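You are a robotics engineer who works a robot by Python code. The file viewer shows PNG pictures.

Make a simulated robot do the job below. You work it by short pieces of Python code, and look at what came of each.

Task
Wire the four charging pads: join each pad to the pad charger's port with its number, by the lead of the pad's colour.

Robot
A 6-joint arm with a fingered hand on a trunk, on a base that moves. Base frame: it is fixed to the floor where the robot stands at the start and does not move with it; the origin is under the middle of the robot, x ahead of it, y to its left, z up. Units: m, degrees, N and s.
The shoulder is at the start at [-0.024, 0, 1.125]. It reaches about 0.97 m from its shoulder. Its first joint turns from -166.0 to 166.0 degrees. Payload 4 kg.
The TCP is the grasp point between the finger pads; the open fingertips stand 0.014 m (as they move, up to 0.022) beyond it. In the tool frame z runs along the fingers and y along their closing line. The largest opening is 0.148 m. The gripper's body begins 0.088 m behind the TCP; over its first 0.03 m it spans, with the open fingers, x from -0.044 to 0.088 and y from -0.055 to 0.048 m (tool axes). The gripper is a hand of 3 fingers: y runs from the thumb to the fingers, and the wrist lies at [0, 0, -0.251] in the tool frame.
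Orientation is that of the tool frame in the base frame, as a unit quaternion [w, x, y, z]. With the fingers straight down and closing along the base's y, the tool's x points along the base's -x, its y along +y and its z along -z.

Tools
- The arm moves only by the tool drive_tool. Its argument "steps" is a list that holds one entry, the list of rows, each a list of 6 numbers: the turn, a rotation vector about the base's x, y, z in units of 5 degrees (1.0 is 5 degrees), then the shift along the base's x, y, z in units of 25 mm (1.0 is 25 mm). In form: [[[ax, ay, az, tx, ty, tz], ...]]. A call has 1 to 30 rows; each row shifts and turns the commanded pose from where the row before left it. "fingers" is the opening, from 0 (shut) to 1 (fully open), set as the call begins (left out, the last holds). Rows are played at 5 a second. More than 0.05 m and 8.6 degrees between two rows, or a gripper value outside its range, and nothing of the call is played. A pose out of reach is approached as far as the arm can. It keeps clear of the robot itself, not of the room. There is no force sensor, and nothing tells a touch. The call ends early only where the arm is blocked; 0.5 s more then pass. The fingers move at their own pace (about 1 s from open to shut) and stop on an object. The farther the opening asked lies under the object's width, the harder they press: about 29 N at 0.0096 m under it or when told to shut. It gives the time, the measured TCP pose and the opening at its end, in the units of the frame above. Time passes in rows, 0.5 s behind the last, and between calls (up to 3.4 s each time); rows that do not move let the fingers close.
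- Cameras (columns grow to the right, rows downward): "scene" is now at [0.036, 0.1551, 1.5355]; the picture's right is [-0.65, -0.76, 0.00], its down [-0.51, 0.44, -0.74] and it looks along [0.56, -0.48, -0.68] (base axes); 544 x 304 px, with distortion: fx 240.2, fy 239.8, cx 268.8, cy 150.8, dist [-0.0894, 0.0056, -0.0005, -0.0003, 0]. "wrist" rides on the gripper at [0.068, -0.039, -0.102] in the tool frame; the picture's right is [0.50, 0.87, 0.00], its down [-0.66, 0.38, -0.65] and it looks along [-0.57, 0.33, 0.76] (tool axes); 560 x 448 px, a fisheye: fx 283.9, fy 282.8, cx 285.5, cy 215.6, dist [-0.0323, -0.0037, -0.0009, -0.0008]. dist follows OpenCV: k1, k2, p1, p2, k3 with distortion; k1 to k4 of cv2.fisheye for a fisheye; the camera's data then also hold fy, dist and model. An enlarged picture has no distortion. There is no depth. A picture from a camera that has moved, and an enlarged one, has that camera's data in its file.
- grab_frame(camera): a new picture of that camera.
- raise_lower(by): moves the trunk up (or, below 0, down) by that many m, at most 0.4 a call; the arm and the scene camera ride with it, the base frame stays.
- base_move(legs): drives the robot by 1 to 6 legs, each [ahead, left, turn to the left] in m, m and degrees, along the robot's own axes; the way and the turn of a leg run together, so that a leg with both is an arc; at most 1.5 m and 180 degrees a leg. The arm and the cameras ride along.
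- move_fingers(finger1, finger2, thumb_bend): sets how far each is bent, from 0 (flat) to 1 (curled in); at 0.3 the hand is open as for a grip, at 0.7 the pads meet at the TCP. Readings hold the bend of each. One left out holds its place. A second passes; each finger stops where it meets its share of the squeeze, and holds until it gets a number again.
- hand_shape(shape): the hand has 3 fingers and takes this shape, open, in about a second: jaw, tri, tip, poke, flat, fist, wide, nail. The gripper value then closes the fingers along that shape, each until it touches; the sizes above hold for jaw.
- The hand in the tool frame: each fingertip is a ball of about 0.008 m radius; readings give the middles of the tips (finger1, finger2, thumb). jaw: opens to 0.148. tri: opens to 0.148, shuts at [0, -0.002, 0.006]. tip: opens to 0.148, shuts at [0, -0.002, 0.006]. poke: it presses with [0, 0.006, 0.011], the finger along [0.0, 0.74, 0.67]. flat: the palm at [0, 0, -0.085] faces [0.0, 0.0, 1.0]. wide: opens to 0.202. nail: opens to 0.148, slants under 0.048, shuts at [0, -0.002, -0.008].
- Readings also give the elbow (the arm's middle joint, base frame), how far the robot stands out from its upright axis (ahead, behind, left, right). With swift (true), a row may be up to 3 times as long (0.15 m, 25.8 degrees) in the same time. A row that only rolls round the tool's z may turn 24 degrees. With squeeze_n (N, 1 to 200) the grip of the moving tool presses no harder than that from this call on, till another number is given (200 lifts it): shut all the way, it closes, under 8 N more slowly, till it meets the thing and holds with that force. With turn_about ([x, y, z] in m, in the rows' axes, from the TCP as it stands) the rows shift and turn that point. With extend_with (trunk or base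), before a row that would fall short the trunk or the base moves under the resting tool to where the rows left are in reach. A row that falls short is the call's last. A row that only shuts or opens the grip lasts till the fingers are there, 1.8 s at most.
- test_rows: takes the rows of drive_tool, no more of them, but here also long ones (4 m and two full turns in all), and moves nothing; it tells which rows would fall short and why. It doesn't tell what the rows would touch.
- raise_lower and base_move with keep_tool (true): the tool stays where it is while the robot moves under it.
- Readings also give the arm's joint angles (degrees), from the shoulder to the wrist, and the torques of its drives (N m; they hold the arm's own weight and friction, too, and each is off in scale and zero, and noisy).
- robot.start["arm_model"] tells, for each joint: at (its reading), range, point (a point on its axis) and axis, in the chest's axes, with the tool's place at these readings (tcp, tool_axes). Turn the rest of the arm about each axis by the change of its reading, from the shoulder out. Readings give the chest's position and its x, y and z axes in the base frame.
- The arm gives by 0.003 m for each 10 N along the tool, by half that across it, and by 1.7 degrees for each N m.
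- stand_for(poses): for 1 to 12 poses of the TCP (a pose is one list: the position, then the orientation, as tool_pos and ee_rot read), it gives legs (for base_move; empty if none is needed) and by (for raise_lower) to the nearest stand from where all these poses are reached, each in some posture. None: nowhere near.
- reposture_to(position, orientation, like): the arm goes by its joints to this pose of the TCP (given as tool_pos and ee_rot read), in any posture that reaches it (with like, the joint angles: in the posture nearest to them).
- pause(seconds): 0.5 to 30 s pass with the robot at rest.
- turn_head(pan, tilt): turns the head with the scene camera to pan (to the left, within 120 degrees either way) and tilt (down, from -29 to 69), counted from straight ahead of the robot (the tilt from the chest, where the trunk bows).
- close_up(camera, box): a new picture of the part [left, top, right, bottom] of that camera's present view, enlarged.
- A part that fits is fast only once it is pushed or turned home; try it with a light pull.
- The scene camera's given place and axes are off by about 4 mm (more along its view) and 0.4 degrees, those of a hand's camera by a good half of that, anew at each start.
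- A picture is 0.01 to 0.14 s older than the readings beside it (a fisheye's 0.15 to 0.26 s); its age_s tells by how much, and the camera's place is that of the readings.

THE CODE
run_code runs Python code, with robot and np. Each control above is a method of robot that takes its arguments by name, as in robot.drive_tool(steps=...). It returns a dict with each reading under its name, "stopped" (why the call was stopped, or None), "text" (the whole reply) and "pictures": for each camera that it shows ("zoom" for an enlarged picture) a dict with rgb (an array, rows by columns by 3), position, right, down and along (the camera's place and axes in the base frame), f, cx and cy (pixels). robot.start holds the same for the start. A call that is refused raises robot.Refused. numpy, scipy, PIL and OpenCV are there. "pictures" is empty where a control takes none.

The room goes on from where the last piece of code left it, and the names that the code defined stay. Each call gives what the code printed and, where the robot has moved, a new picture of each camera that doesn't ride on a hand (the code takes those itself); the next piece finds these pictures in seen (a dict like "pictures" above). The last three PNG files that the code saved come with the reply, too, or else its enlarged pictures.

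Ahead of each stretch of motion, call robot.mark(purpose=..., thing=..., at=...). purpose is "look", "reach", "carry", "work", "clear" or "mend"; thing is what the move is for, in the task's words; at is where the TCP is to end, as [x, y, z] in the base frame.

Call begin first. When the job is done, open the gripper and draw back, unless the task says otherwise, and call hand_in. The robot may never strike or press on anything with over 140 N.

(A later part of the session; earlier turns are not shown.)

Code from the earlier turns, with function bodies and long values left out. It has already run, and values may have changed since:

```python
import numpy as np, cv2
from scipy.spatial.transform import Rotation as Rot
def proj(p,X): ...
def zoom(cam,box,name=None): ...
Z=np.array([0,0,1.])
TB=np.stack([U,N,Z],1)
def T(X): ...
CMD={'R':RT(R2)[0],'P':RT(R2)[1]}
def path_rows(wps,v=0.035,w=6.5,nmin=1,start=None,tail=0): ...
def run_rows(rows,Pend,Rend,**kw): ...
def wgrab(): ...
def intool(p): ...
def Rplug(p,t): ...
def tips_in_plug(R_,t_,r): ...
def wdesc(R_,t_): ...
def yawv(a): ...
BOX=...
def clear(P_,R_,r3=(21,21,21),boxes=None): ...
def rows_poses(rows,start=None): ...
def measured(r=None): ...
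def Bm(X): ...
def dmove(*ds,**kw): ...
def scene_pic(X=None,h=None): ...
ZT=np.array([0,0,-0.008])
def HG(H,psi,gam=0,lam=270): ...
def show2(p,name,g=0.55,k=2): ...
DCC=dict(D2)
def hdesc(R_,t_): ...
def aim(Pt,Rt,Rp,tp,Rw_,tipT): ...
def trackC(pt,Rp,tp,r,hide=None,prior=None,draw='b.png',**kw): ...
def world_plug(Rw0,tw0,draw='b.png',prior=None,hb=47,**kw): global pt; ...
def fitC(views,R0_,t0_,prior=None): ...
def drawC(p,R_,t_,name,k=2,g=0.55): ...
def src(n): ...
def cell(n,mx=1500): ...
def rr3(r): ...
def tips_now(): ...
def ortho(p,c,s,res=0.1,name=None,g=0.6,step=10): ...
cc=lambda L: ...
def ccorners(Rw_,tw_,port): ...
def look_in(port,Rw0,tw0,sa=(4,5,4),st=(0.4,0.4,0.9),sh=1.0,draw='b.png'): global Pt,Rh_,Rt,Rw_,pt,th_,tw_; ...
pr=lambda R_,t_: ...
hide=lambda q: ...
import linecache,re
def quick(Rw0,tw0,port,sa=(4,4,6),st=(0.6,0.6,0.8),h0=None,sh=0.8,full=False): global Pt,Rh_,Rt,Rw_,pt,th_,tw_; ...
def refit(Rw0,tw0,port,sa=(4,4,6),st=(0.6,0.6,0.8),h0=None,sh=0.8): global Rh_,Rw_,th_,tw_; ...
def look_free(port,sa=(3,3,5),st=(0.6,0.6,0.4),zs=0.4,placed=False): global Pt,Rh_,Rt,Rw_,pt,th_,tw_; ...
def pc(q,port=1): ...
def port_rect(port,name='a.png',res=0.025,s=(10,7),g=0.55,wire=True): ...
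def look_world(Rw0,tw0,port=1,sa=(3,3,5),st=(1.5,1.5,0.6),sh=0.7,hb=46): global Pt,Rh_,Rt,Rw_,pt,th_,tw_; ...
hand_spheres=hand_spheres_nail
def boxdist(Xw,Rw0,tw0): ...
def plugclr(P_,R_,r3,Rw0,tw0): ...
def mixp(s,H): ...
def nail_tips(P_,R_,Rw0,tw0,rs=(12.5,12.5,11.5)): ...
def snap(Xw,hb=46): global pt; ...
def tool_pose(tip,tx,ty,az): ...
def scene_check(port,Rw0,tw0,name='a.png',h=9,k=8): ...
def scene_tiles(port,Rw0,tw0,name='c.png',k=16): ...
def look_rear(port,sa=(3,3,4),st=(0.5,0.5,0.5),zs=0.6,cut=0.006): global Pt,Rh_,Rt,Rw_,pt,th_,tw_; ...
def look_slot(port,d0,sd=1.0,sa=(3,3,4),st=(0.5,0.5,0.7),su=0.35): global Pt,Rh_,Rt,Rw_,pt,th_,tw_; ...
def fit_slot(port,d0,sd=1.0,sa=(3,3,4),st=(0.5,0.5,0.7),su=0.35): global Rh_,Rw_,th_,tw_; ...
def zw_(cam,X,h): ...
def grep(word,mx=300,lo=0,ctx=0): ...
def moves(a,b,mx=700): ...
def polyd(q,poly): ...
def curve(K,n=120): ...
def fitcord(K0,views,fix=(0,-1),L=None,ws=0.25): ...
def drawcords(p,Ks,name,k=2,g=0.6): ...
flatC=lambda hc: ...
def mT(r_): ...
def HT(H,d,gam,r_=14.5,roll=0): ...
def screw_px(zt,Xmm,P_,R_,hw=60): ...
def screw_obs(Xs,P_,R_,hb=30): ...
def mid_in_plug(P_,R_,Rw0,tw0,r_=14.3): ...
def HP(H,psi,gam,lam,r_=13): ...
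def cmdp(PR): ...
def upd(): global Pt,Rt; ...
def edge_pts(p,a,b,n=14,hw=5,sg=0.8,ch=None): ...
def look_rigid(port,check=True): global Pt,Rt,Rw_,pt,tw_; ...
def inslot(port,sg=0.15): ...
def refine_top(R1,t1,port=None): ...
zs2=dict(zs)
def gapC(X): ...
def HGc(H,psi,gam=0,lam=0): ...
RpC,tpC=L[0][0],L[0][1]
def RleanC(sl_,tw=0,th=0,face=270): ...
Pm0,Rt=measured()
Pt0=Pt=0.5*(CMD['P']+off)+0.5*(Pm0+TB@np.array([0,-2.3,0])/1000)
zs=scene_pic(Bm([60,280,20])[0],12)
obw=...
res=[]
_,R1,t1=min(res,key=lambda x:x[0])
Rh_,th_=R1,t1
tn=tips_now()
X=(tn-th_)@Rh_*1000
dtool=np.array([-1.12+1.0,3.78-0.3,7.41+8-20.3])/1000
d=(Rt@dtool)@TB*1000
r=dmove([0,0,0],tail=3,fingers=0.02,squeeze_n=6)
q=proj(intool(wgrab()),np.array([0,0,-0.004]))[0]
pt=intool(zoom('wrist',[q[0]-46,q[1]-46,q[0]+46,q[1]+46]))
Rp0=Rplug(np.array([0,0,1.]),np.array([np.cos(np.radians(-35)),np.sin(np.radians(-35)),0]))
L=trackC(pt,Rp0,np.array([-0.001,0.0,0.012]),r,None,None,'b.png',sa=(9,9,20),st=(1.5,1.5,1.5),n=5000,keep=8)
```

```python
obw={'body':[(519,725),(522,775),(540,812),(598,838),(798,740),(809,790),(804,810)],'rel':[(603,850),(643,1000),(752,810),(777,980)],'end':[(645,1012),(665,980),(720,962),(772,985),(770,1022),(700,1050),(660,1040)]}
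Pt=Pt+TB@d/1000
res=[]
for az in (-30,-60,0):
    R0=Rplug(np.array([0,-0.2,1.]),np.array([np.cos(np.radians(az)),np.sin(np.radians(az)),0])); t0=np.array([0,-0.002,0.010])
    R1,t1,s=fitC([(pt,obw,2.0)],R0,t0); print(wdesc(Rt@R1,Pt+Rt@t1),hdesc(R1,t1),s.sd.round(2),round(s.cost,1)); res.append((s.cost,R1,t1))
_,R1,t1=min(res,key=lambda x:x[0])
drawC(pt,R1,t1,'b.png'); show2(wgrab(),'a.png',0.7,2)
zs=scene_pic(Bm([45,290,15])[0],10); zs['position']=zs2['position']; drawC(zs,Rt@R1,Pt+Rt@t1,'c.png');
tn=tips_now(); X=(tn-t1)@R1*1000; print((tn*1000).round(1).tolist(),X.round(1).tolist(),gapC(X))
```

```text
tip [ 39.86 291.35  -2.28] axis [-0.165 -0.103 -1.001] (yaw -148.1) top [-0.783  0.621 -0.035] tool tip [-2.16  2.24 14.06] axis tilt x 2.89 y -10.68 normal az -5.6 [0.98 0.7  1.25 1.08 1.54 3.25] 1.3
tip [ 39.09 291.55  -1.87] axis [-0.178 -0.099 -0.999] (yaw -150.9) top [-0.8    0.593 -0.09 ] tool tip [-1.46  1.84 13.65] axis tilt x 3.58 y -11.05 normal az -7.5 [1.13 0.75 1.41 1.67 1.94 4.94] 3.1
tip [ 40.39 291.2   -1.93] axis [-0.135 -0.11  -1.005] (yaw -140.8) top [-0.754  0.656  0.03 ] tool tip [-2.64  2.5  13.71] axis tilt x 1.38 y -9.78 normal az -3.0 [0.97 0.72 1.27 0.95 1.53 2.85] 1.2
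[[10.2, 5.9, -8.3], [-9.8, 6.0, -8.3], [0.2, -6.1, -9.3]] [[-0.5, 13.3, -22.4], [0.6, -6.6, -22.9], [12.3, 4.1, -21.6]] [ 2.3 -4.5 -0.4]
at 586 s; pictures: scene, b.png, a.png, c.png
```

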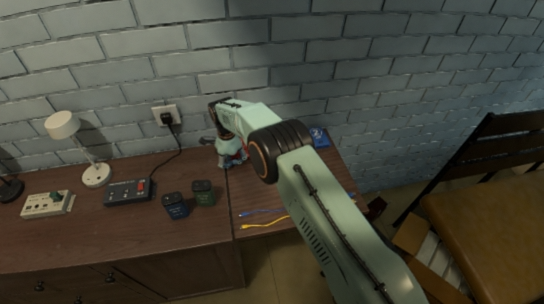

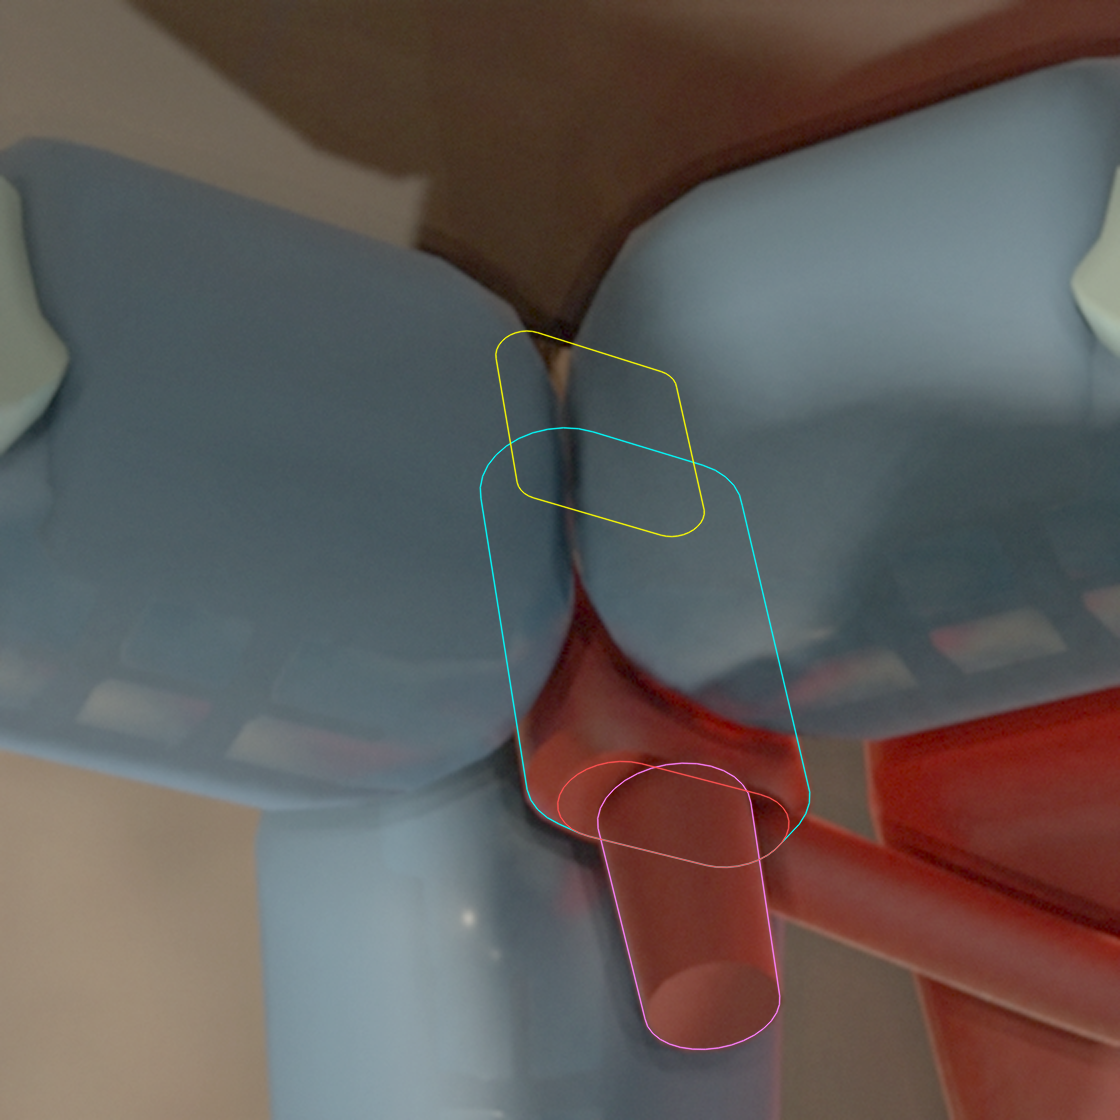

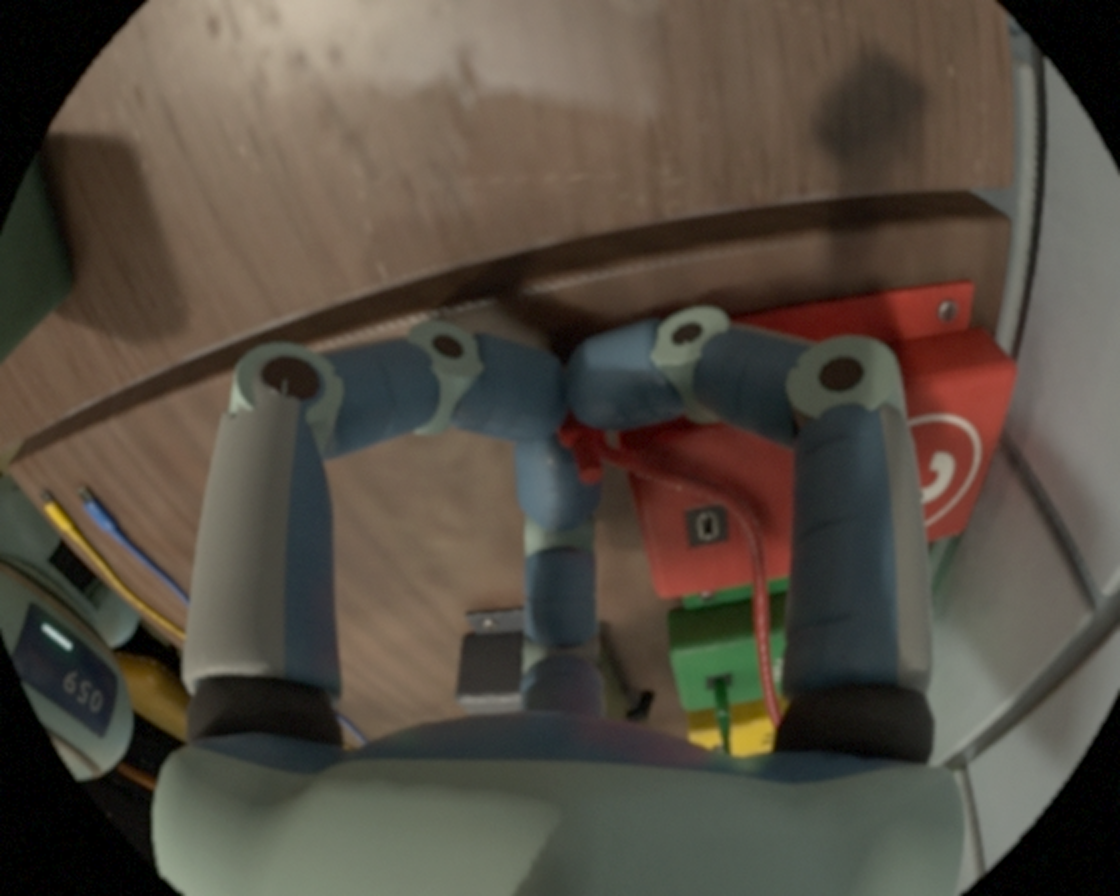

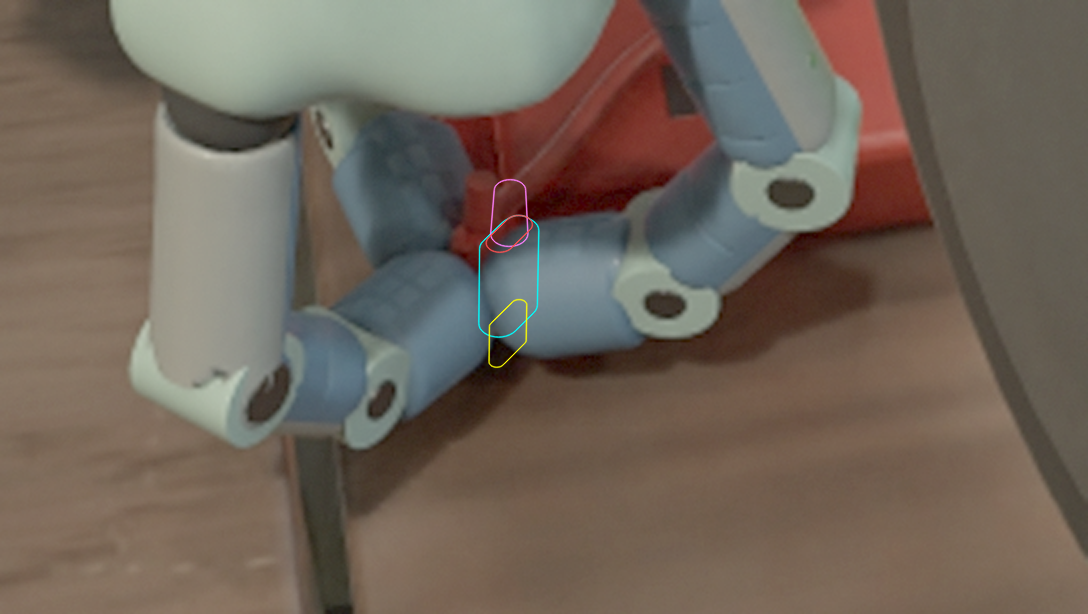

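```python
tnn=tn.copy()
def pri(R_,t_):
    X=(tnn-t_)@R_*1000; a=np.maximum(np.abs(X[:,0])-2.44,0); g=np.hypot(a,X[:,1])-3.06-8
    return list((g+1.0)/0.4)
R0=Rplug(np.array([0,-0.2,1.]),np.array([1.,0,0])); t0=np.array([0,0.002,0.011])
R1,t1,s=fitC([(pt,obw,2.0)],R0,t0,pri); R1=ortho(R1) if False else R1
print(wdesc(Rt@R1,Pt+Rt@t1),hdesc(R1,t1),s.sd.round(2),round(s.cost,1)); X=(tn-t1)@R1*1000; print(X.round(1).tolist(),gapC(X))
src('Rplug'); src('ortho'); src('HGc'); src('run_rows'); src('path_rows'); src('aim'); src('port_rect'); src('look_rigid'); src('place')
drawC(pt,R1,t1,'b.png');drawC(zs,Rt@R1,Pt+Rt@t1,'c.png');
```

```text
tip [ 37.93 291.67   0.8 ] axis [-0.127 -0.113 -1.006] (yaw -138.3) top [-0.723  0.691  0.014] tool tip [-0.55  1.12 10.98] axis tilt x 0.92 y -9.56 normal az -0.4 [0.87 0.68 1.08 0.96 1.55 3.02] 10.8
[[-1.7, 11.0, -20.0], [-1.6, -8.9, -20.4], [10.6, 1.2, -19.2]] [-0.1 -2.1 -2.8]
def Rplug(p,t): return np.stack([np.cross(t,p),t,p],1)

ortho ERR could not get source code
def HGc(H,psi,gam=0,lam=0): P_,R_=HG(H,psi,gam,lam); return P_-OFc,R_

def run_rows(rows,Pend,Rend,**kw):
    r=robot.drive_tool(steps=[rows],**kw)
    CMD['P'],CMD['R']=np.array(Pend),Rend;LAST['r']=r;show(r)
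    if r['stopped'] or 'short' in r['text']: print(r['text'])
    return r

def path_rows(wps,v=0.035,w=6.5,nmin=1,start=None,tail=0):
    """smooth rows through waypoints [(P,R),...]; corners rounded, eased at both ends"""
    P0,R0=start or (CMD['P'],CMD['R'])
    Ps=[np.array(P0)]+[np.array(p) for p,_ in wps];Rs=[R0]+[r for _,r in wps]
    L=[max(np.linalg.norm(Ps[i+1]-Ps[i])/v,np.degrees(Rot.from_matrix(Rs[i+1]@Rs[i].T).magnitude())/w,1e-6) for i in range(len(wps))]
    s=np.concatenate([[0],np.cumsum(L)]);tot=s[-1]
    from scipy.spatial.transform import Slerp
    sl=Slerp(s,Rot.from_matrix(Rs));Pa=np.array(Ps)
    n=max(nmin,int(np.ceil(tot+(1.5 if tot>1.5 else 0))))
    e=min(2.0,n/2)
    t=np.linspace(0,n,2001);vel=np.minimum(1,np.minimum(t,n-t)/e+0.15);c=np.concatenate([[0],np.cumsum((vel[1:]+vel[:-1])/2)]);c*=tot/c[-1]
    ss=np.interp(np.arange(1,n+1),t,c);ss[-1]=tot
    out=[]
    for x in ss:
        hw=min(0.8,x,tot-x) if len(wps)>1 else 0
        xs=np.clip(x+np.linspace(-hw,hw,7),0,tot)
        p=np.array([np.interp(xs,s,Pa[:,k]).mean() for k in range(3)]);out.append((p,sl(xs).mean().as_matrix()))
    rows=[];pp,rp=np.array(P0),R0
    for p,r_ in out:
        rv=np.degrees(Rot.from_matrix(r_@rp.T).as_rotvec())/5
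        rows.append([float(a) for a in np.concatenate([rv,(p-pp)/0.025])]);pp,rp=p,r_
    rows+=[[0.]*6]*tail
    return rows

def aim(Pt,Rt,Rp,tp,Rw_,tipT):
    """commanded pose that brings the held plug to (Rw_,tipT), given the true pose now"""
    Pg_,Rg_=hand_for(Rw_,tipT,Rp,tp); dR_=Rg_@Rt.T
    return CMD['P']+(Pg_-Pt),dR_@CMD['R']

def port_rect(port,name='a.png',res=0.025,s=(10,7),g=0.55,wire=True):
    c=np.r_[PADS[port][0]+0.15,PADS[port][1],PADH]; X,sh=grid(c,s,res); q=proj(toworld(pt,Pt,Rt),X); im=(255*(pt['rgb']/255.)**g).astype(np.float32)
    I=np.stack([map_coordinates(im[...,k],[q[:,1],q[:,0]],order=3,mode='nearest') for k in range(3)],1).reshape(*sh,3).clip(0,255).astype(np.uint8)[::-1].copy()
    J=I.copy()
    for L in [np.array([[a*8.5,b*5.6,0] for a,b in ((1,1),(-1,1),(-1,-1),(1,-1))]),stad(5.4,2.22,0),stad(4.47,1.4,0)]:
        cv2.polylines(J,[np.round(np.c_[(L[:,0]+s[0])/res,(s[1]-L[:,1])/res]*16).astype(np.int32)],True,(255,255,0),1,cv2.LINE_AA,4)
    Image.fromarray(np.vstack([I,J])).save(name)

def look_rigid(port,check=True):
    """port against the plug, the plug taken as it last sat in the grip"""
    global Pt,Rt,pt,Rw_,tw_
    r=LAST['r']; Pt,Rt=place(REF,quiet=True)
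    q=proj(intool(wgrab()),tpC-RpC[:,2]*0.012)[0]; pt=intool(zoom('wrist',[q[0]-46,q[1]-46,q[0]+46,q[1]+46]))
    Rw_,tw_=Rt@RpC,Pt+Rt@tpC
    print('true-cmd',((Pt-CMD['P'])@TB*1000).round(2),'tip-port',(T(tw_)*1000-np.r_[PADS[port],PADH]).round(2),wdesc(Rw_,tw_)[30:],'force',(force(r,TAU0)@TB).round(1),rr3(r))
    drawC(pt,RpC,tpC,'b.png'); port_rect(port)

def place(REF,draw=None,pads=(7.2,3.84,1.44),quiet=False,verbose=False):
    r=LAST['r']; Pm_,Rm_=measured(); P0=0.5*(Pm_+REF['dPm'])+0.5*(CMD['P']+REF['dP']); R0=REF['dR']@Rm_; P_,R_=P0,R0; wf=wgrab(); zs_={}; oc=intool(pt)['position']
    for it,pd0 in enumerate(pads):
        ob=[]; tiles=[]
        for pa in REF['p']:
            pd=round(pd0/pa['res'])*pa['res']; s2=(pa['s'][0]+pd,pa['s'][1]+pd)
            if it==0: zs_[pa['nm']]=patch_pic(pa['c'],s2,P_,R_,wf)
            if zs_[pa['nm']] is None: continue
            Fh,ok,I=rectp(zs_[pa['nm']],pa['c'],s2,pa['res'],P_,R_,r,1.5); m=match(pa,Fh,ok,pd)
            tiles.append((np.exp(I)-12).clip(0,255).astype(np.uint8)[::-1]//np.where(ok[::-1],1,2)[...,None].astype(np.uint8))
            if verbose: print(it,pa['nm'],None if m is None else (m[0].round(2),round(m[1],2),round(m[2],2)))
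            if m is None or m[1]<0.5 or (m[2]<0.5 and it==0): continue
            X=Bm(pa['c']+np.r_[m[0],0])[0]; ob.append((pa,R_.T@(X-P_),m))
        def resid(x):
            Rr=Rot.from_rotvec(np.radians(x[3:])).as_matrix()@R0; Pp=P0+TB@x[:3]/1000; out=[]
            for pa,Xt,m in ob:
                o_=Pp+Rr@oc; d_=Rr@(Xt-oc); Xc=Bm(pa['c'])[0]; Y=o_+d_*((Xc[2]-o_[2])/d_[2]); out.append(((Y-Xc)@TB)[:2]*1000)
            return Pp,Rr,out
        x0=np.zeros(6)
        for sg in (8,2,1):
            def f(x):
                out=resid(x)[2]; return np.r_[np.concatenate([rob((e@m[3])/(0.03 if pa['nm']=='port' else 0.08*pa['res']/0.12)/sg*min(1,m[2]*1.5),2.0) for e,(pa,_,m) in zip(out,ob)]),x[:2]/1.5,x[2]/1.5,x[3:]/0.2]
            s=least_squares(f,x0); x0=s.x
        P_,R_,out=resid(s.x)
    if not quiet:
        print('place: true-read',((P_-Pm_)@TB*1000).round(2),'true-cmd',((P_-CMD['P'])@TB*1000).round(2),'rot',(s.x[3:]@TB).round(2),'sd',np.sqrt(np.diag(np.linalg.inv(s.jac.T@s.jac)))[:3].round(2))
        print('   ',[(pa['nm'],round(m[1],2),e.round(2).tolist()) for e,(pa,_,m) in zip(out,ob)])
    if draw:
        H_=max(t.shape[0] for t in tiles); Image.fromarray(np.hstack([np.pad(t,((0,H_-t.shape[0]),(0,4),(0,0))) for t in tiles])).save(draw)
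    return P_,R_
at 586 s; pictures: b.png, c.png
```

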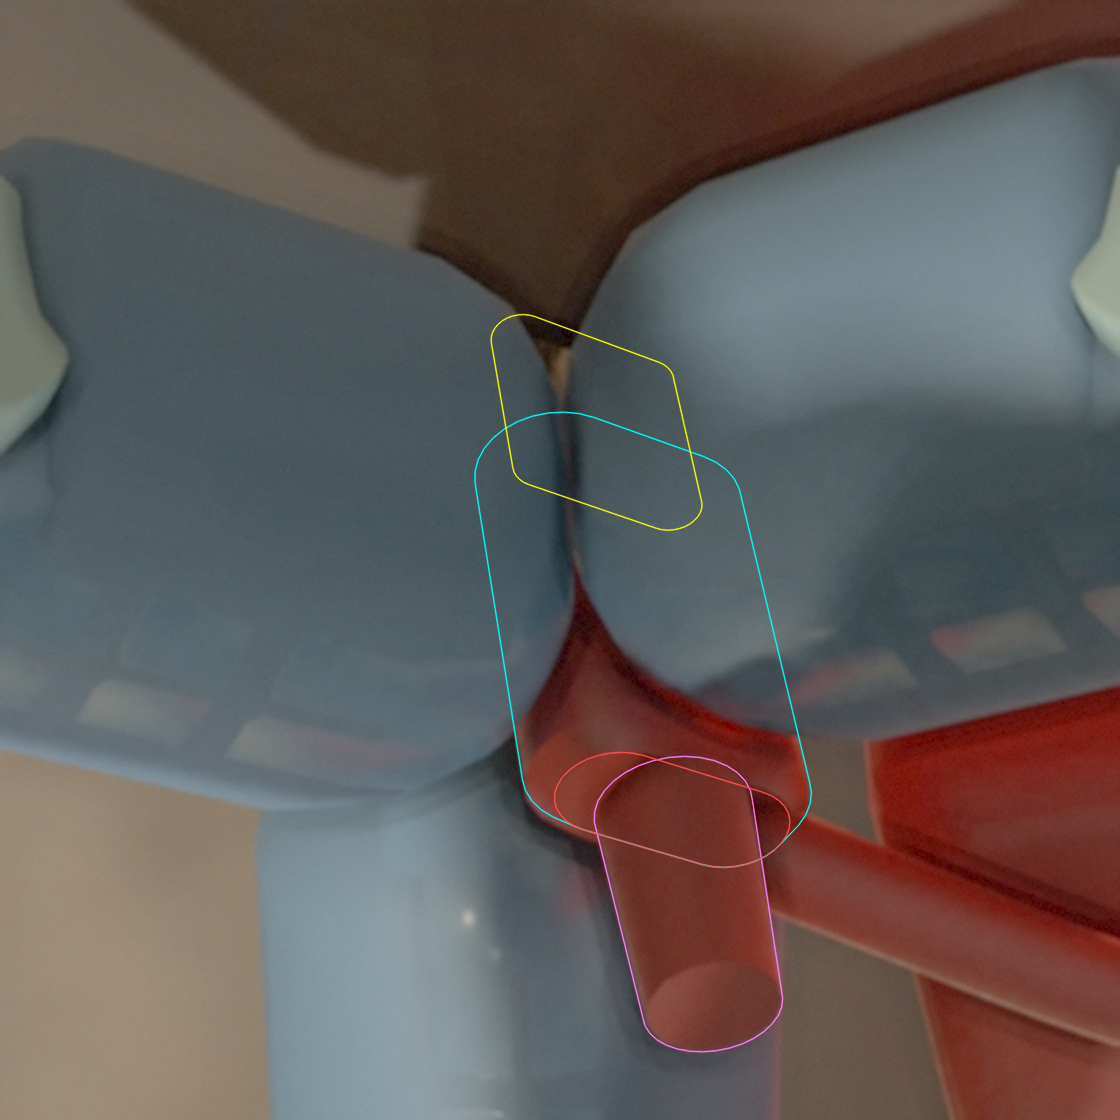

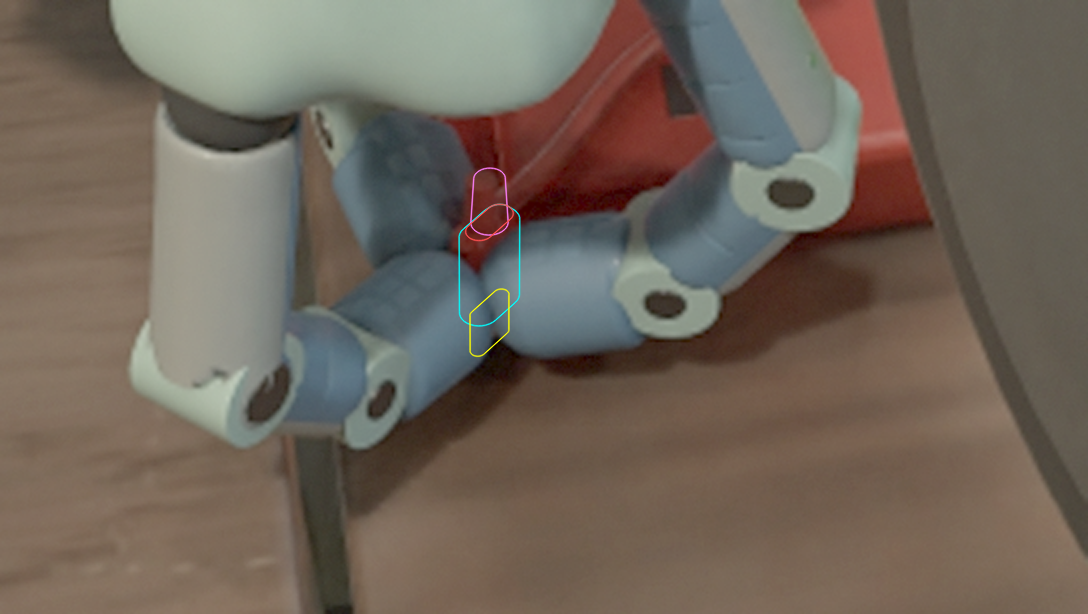

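```python
Rp1,tp1=R1.copy(),np.array([-0.0008,0.0014,0.0116])
u_,s_,v_=np.linalg.svd(Rp1); Rp1=u_@v_; print(hdesc(Rp1,tp1))
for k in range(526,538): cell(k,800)
```

```text
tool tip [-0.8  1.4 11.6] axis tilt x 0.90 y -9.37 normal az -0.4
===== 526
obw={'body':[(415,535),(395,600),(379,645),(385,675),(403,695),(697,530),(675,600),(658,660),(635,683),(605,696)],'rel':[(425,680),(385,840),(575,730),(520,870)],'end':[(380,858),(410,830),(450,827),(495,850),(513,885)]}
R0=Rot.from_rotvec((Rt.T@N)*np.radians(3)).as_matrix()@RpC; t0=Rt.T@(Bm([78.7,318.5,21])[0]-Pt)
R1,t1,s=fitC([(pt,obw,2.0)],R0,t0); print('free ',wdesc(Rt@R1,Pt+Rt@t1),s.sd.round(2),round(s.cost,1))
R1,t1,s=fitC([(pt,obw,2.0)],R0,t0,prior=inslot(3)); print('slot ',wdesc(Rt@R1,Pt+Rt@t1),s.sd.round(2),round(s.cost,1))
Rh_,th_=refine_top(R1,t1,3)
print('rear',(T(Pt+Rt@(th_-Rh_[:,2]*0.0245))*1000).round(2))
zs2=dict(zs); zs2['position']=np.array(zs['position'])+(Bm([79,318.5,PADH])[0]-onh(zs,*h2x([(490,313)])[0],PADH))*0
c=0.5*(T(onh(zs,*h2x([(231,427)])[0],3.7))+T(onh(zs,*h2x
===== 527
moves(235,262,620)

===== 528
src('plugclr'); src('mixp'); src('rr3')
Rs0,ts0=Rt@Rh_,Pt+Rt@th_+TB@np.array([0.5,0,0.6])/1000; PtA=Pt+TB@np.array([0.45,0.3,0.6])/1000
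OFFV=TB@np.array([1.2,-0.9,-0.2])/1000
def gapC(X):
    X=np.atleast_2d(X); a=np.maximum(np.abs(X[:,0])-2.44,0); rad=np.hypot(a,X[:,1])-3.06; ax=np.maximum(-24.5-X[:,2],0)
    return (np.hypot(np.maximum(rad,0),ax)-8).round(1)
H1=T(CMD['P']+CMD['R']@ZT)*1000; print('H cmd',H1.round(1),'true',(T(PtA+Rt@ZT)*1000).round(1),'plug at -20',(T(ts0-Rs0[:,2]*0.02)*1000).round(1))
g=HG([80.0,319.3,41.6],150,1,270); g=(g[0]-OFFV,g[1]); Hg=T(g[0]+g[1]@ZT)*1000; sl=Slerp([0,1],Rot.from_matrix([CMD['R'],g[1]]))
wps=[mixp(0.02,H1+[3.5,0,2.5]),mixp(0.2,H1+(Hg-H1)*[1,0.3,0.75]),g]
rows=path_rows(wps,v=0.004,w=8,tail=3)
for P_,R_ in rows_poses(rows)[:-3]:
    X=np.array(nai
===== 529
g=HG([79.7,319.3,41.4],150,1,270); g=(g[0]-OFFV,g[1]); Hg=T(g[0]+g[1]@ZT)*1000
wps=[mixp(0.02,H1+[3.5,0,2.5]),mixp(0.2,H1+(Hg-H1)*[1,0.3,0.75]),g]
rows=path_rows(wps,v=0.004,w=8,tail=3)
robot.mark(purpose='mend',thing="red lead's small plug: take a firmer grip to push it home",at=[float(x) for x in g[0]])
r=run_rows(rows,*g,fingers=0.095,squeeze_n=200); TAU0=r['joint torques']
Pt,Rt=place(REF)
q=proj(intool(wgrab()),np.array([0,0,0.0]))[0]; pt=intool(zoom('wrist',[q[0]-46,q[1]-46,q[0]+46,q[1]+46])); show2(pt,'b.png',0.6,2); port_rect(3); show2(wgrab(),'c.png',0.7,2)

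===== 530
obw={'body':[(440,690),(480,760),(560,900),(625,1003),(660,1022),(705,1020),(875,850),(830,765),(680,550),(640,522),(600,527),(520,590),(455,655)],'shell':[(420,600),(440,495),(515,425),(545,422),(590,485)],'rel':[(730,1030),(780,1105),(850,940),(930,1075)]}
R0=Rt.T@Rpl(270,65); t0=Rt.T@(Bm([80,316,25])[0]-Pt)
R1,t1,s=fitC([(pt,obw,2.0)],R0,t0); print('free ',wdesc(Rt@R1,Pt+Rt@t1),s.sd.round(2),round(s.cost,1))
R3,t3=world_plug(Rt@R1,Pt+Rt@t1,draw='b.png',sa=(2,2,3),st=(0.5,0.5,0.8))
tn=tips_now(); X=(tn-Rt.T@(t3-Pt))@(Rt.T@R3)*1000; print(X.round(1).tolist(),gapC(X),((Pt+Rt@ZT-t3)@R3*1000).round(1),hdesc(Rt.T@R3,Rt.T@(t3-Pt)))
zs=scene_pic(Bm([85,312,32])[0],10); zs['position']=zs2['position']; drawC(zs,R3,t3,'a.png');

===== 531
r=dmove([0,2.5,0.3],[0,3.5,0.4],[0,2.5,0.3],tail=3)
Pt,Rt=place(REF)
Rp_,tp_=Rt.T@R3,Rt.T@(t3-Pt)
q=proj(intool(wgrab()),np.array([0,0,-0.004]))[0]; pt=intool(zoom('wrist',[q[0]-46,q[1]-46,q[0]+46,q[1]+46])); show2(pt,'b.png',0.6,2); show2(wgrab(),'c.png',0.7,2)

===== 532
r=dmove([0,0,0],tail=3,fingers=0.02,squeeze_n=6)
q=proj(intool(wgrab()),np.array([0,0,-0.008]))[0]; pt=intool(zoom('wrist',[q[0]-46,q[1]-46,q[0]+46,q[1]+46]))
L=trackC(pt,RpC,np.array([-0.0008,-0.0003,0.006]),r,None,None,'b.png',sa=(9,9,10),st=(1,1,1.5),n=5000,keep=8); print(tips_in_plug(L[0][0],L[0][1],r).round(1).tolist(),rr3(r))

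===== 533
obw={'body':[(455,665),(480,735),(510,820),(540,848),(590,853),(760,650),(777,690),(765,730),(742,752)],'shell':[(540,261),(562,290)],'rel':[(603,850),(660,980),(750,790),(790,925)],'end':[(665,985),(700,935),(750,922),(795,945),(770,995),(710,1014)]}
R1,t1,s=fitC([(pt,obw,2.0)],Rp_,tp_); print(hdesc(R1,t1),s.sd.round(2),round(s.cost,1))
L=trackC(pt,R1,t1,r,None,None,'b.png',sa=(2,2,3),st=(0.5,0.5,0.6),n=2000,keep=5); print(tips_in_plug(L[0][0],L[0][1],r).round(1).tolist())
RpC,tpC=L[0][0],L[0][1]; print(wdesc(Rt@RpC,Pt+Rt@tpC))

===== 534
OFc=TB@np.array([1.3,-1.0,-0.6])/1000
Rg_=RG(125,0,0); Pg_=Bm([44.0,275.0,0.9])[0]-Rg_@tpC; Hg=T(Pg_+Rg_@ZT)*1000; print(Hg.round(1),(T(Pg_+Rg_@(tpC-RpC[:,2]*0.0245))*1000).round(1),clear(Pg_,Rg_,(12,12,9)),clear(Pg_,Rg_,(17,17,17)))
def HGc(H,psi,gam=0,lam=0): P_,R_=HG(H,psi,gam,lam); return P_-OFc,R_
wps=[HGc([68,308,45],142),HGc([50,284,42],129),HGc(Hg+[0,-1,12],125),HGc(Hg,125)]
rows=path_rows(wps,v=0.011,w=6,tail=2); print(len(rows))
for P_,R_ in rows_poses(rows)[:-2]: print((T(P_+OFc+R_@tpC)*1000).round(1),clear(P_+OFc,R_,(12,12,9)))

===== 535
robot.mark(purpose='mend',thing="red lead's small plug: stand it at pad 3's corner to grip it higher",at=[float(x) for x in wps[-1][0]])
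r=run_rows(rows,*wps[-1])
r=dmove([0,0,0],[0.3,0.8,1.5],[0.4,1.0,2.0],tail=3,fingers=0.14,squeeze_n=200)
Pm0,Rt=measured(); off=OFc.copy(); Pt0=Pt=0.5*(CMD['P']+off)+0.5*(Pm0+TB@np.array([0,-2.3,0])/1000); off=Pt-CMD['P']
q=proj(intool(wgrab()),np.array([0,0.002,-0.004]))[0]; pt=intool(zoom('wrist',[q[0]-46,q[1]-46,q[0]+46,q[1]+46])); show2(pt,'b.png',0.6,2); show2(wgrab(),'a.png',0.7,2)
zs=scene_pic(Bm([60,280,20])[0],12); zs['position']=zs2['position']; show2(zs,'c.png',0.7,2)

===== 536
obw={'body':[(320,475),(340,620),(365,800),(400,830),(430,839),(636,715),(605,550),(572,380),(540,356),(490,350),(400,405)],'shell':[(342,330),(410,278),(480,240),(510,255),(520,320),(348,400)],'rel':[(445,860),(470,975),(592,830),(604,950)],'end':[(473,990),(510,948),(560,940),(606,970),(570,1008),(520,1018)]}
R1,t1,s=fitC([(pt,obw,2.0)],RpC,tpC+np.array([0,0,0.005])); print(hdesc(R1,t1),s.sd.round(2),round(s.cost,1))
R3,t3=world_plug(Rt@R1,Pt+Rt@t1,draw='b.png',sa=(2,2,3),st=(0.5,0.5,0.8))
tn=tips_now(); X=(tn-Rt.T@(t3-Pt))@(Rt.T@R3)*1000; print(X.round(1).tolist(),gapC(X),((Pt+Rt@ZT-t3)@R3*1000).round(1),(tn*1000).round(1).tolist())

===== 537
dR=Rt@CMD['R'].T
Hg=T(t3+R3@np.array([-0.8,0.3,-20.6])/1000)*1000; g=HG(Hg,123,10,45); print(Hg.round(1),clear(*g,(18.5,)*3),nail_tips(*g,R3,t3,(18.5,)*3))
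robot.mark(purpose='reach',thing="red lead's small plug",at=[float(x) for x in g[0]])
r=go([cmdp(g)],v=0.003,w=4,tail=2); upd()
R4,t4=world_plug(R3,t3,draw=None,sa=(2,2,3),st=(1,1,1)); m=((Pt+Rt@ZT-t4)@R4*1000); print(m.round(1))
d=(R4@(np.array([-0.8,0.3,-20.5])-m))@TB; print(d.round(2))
at 586 s; pictures: none, as the robot has not moved
```

```python
tw_now=T(Pt+Rt@tp1)*1000; print(tw_now.round(2),wdesc(Rt@Rp1,Pt+Rt@tp1)); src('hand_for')
hf=tw_now[2]-0.66
def up_plug(yaw): return Rplug(-Z,yawv(yaw))
yaw0=131
g1=aim(Pt,Rt,Rp1,tp1,up_plug(134),np.array([38.5,274,hf+3]))
print(T(g1[0])*1000)
```

```text
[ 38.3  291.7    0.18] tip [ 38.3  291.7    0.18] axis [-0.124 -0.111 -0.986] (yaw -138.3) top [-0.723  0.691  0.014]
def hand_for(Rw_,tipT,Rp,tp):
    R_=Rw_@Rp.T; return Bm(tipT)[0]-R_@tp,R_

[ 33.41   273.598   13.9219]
at 586 s; pictures: none, as the robot has not moved
```

```python
off=Pt-CMD['P']; print((off@TB*1000).round(2))
g0=aim(Pt,Rt,Rp1,tp1,Rt@Rp1,np.array([38.5,287,hf+3]))
g1=aim(Pt,Rt,Rp1,tp1,up_plug(133),np.array([39.5,267,hf+3]))
g2=aim(Pt,Rt,Rp1,tp1,up_plug(131),np.array([43.5,273,hf+0.2]))
wps=[g0,g1,g2]; rows=path_rows(wps,v=0.006,w=5,tail=1); print(len(rows))
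for P_,R_ in rows_poses(rows)[:-1]: print((T(P_+off+R_@tp1)*1000).round(1),clear(P_+off,R_,(12,12,7)))
Hf=np.array([43.5+1.0,273+1.2,hf+20.4]); gf=HG(Hf,155,0); gf=(gf[0]-off,gf[1])
rows2=[[0.]*6]+path_rows([gf],v=0.004,w=9,start=g2,tail=3); print(len(rows2))
P_,R_=g2
for row in rows2[:-3]:
    R_=Rot.from_rotvec(np.radians(np.array(row[:3])*5)).as_matrix()@R_; P_=P_+np.array(row[3:])*0.025
    print((T(P_+off+R_@ZT)*1000).round(1),clear(P_+off,R_,(19,19,19)),nail_tips(P_+off,R_,up_plug(131),Bm([43.5,273,hf])[0],(19,19,19)))
```

```text
[ 2.05 -1.14 -0.2 ]
9
[ 38.4 289.9   1.1] {'pad3': (3.2, 0), 'flange3L': (8.8, 0), 'table': 12.1}
[ 38.6 285.7   2.2] {'pad3': (4.8, 0), 'flange3L': (11.8, 1), 'table': 13.0}
[ 38.8 280.8   2.5] {'pad3': (7.0, 1), 'flange3L': (14.5, 1), 'table': 13.0}
[ 39.1 275.9   2.5] {'pad3': (9.5, 2), 'table': 12.6}
[ 39.4 271.1   2.5] {'pad3': (10.6, 5), 'table': 12.2}
[ 40.5 269.4   1.8] {'pad3': (9.9, 5), 'table': 11.2}
[ 42.4 271.4   0.5] {'pad3': (6.9, 5), 'table': 9.8}
[ 43.5 273.1  -0.3] {'pad3': (5.1, 5), 'flange3L': (14.9, 5), 'table': 9.1}
12
[ 39.3 270.8  18.8] {'pad3': (5.1, 2), 'flange3L': (13.9, 2), 'table': 7.1} [[-4.9, 17.5, -20.7], [-4.7, -15.4, -21.1], [23.3, 1.2, -16.1]]
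[ 39.6 271.   18.9] {'pad3': (6.2, 2), 'flange3L': (13.8, 2), 'table': 7.3} [[-4.3, 18.0, -20.6], [-6.0, -14.9, -21.1], [23.0, 0.0, -16.4]]
[ 40.4 271.4  19. ] {'pad3': (8.2, 1), 'flange3L': (13.8, 2), 'table': 7.9} [[-2.9, 18.7, -20.4], [-8.8, -13.7, -21.2], [21.9, -2.5, -17.0]]
[ 41.2 271.9  19.2] {'pad3': (10.6, 1), 'flange3L': (14.3, 2), 'table': 8.6} [[-1.3, 19.3, -20.3], [-11.7, -11.9, -21.2], [20.4, -5.4, -17.6]]
[ 42.  272.4  19.4] {'pad3': (12.7, 0), 'table': 9.2} [[0.5, 19.5, -20.2], [-14.3, -9.9, -21.1], [18.4, -8.1, -18.3]]
[ 42.8 272.9  19.6] {'pad3': (9.0, 24), 'table': 9.9} [[2.3, 19.3, -20.2], [-16.6, -7.6, -20.9], [16.1, -10.5, -19.0]]
[ 43.6 273.5  19.7] {'pad3': (3.5, 24), 'table': 10.5} [[4.1, 18.8, -20.2], [-18.5, -5.1, -20.7], [13.4, -12.7, -19.6]]
[ 44.2 274.   19.9] {'pad3': (-0.8, 24), 'table': 11.1} [[5.5, 18.0, -20.3], [-19.9, -2.8, -20.5], [10.9, -14.4, -20.2]]
[ 44.5 274.2  19.9] {'pad3': (-2.4, 24), 'table': 11.3} [[6.2, 17.6, -20.4], [-20.4, -1.7, -20.4], [9.6, -15.1, -20.4]]
at 586 s; pictures: none, as the robot has not moved
```

```python
X_,rad_=hand_spheres((19,19,19)); print(np.c_[X_,rad_][[0,1,2,5,22,23,24,25]].round(1))
for n_ in (273,270,267):
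  for psi in (150,155):
    for gam in (0,4):
        print(n_,psi,gam,clear(*HG([43.5,n_+1,20.4],psi,gam,215),(18.5,)*3))
```

```text
[[ 16.5   9.5  -8.    8.6]
 [ 20.9  12.1 -10.3   8.6]
 [ 25.4  14.6 -12.6   8.6]
 [ 34.3  19.8 -17.2  11.3]
 [-29.8  17.2 -14.9   8.6]
 [-34.3  19.8 -17.2   8.6]
 [-34.3  19.8 -17.2  11.3]
 [-34.3  19.8 -17.2   9.3]]
273 150 0 {'pad3': (0.2, 24), 'table': 11.8}
273 150 4 {'pad3': (2.4, 24), 'table': 11.1}
273 155 0 {'pad3': (-1.8, 24), 'table': 11.8}
273 155 4 {'pad3': (0.7, 24), 'table': 11.2}
270 150 0 {'pad3': (2.5, 24), 'table': 11.8}
270 150 4 {'pad3': (4.5, 24), 'table': 11.1}
270 155 0 {'pad3': (0.3, 24), 'table': 11.8}
270 155 4 {'pad3': (2.5, 24), 'table': 11.2}
267 150 0 {'pad3': (5.0, 24), 'table': 11.8}
267 150 4 {'pad3': (6.8, 24), 'table': 11.1}
267 155 0 {'pad3': (2.6, 24), 'table': 11.8}
267 155 4 {'pad3': (4.6, 24), 'table': 11.2}
at 586 s; pictures: none, as the robot has not moved
```

```python
g1=aim(Pt,Rt,Rp1,tp1,up_plug(130),np.array([40,263,hf+3]))
g2=aim(Pt,Rt,Rp1,tp1,up_plug(127),np.array([43,268,hf+0.2]))
wps=[g0,g1,g2]; rows=path_rows(wps,v=0.007,w=5,tail=1)
print([clear(P_+off,R_,(12,12,7)).get('pad3') for P_,R_ in rows_poses(rows)[:-1]])
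gf=HG([44.2,269.5,hf+20.4],151,2,215); gf=(gf[0]-off,gf[1])
robot.mark(purpose='mend',thing="red lead's small plug: stand it and take it between all three fingertips",at=[float(x) for x in gf[0]])
r=run_rows(rows,*g2)
rows2=[[0.]*6]+path_rows([gf],v=0.004,w=9,tail=3)
r=run_rows(rows2,*gf,fingers=0.14,squeeze_n=200)
Pm0,Rt=measured(); Pt0=Pt=CMD['P']+off
q=proj(intool(wgrab()),np.array([0,0.0,-0.004]))[0]; pt=intool(zoom('wrist',[q[0]-46,q[1]-46,q[0]+46,q[1]+46])); show2(pt,'b.png',0.6,2); show2(wgrab(),'a.png',0.7,2)
zs=scene_pic(Bm([55,280,20])[0],12); zs['position']=zs2['position']; show2(zs,'c.png',0.7,2)
```

```text
[(3.3, 0), (5.4, 1), (7.9, 2), (9.1, 5), (9.9, 5), (7.6, 5), (4.8, 5)]
t 588.0 tcp(T) [ 39.5313 268.9826  10.3   ] err mm(T) [ 1.7866  1.002  -0.8219] rot err [-0.2488 -0.2503 -0.1185] stopped None
 bend [0.73, 0.74, 0.63] tips [[0.0099, 0.0037, -0.0079], [-0.0091, 0.004, -0.0082], [0.0003, -0.0076, -0.0092]] 
 q [-20.7, 60.1, 0.0, 59.9, -15.4, 52.3, 83.2] tau [0.01, -25.71, 0.58, -5.97, -0.25, -0.31, -0.13]
t 591.1 tcp(T) [ 44.1374 271.0182  12.2   ] err mm(T) [1.7539 0.217  0.0763] rot err [ 0.0537 -0.2202 -0.2616] stopped None
 bend [0.7, 0.7, 0.58] tips [[0.0158, 0.0093, -0.0087], [-0.0155, 0.0088, -0.0087], [-0.0001, -0.0183, -0.0088]] 
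 q [-17.5, 60.8, 0.0, 57.2, -5.4, 54.4, 19.6] tau [0.66, -26.19, 0.5, -5.86, -0.06, -0.14, -0.04]
at 591 s; pictures: scene, b.png, a.png, c.png
```

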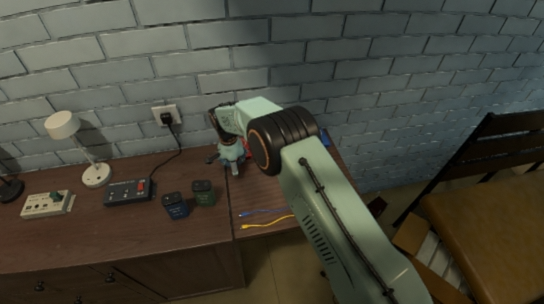

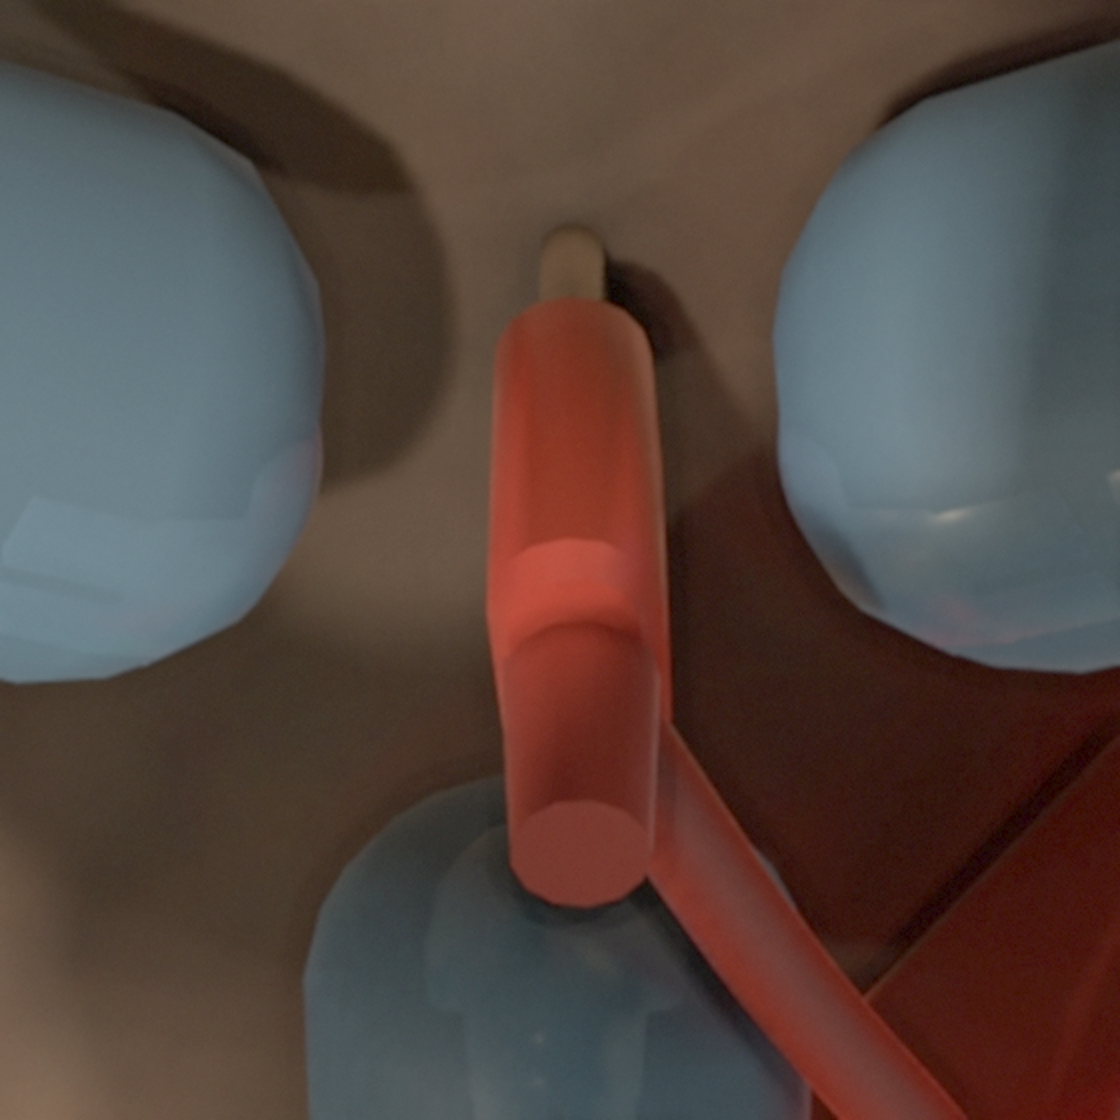

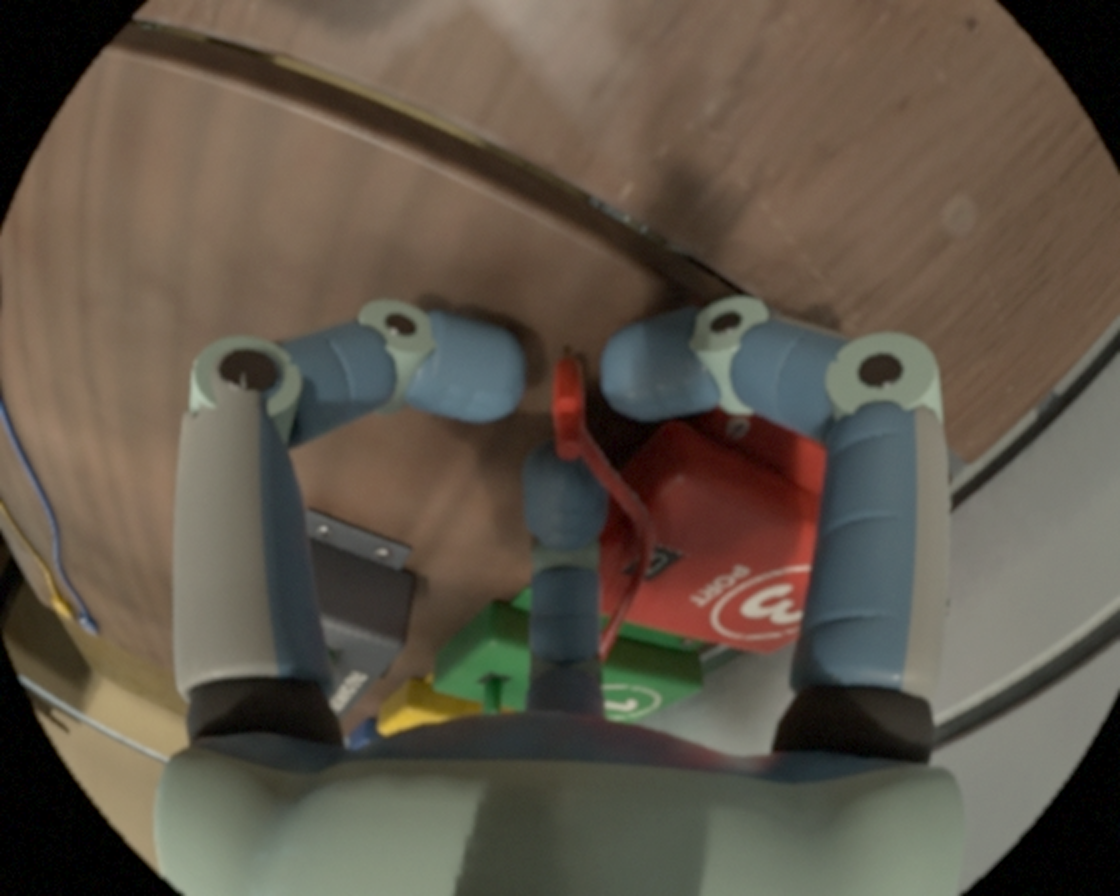

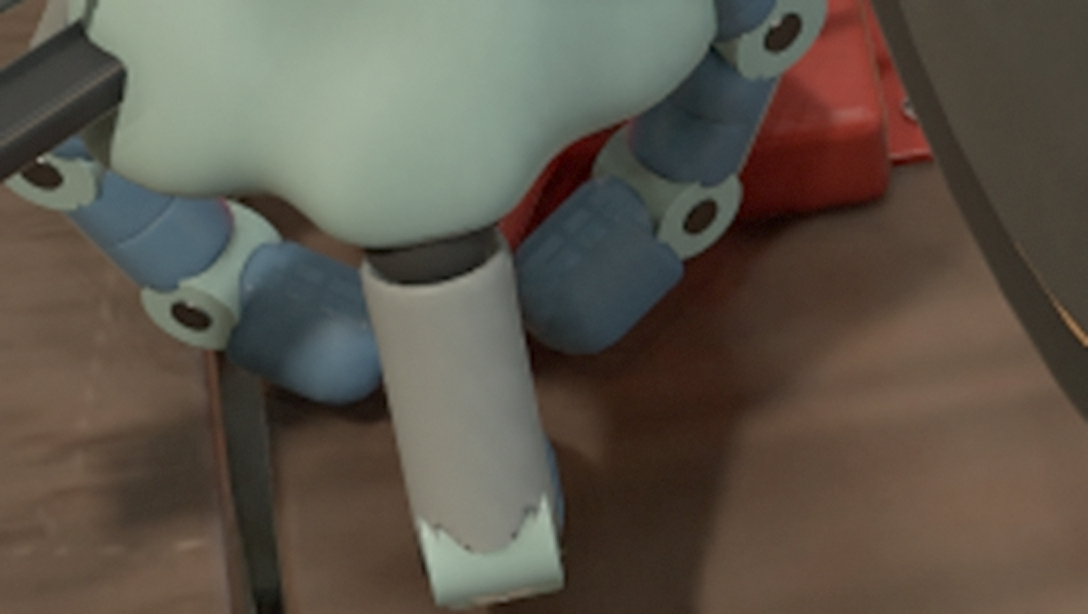

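```python
obw={'body':[(495,360),(491,500),(488,610),(520,315),(575,298),(630,315),(653,355),(663,500),(671,700)],'shell':[(540,290),(542,250),(573,226),(604,250),(606,290)],'rel':[(504,720),(509,840),(658,720),(653,840)],'end':[(511,850),(535,812),(580,800),(630,815),(650,850),(625,893),(580,906),(535,893)]}
R0=Rt.T@up_plug(127); t0=Rt.T@(Bm([43,268,hf])[0]-Pt)
R1,t1,s=fitC([(pt,obw,2.0)],R0,t0); print(wdesc(Rt@R1,Pt+Rt@t1),hdesc(R1,t1),s.sd.round(2),round(s.cost,1))
R3,t3=world_plug(Rt@R1,Pt+Rt@t1,draw='b.png',sa=(2,2,3),st=(0.5,0.5,0.8))
tn=tips_now(); X=(tn-Rt.T@(t3-Pt))@(Rt.T@R3)*1000; print(X.round(1).tolist(),gapC(X),((Pt+Rt@ZT-t3)@R3*1000).round(1),(tn*1000).round(1).tolist())
```

```text
tip [ 44.36 270.25  -0.77] axis [ 0.056  0.026 -0.998] (yaw 24.6) top [-0.582  0.813 -0.012] tool tip [ 0.48  0.33 12.69] axis tilt x -1.34 y 0.26 normal az 55.1 [0.54 0.34 1.1  0.38 0.67 1.59] 0.9
   tool tip [ 0.82  0.08 12.17] axis tilt x -1.45 y 0.21 normal az 54.9 156 186
   tool tip [ 0.82  0.08 12.17] axis tilt x -1.45 y 0.22 normal az 54.9 155 186
   tool tip [ 0.82  0.08 12.17] axis tilt x -1.45 y 0.22 normal az 54.9 155 186
tip [ 44.01 269.98  -0.26] axis [ 0.058  0.025 -0.998] (yaw 23.3) top [-0.585  0.811 -0.014]
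[[5.1, 16.4, -20.0], [-21.0, -2.1, -19.3], [7.6, -14.9, -19.6]] [5.5 7.7 4.7] [ -1.1  -0.8 -20.1] [[14.9, 10.5, -7.5], [-17.1, 10.4, -7.6], [-1.1, -16.6, -7.5]]
at 591 s; pictures: scene, b.png
```

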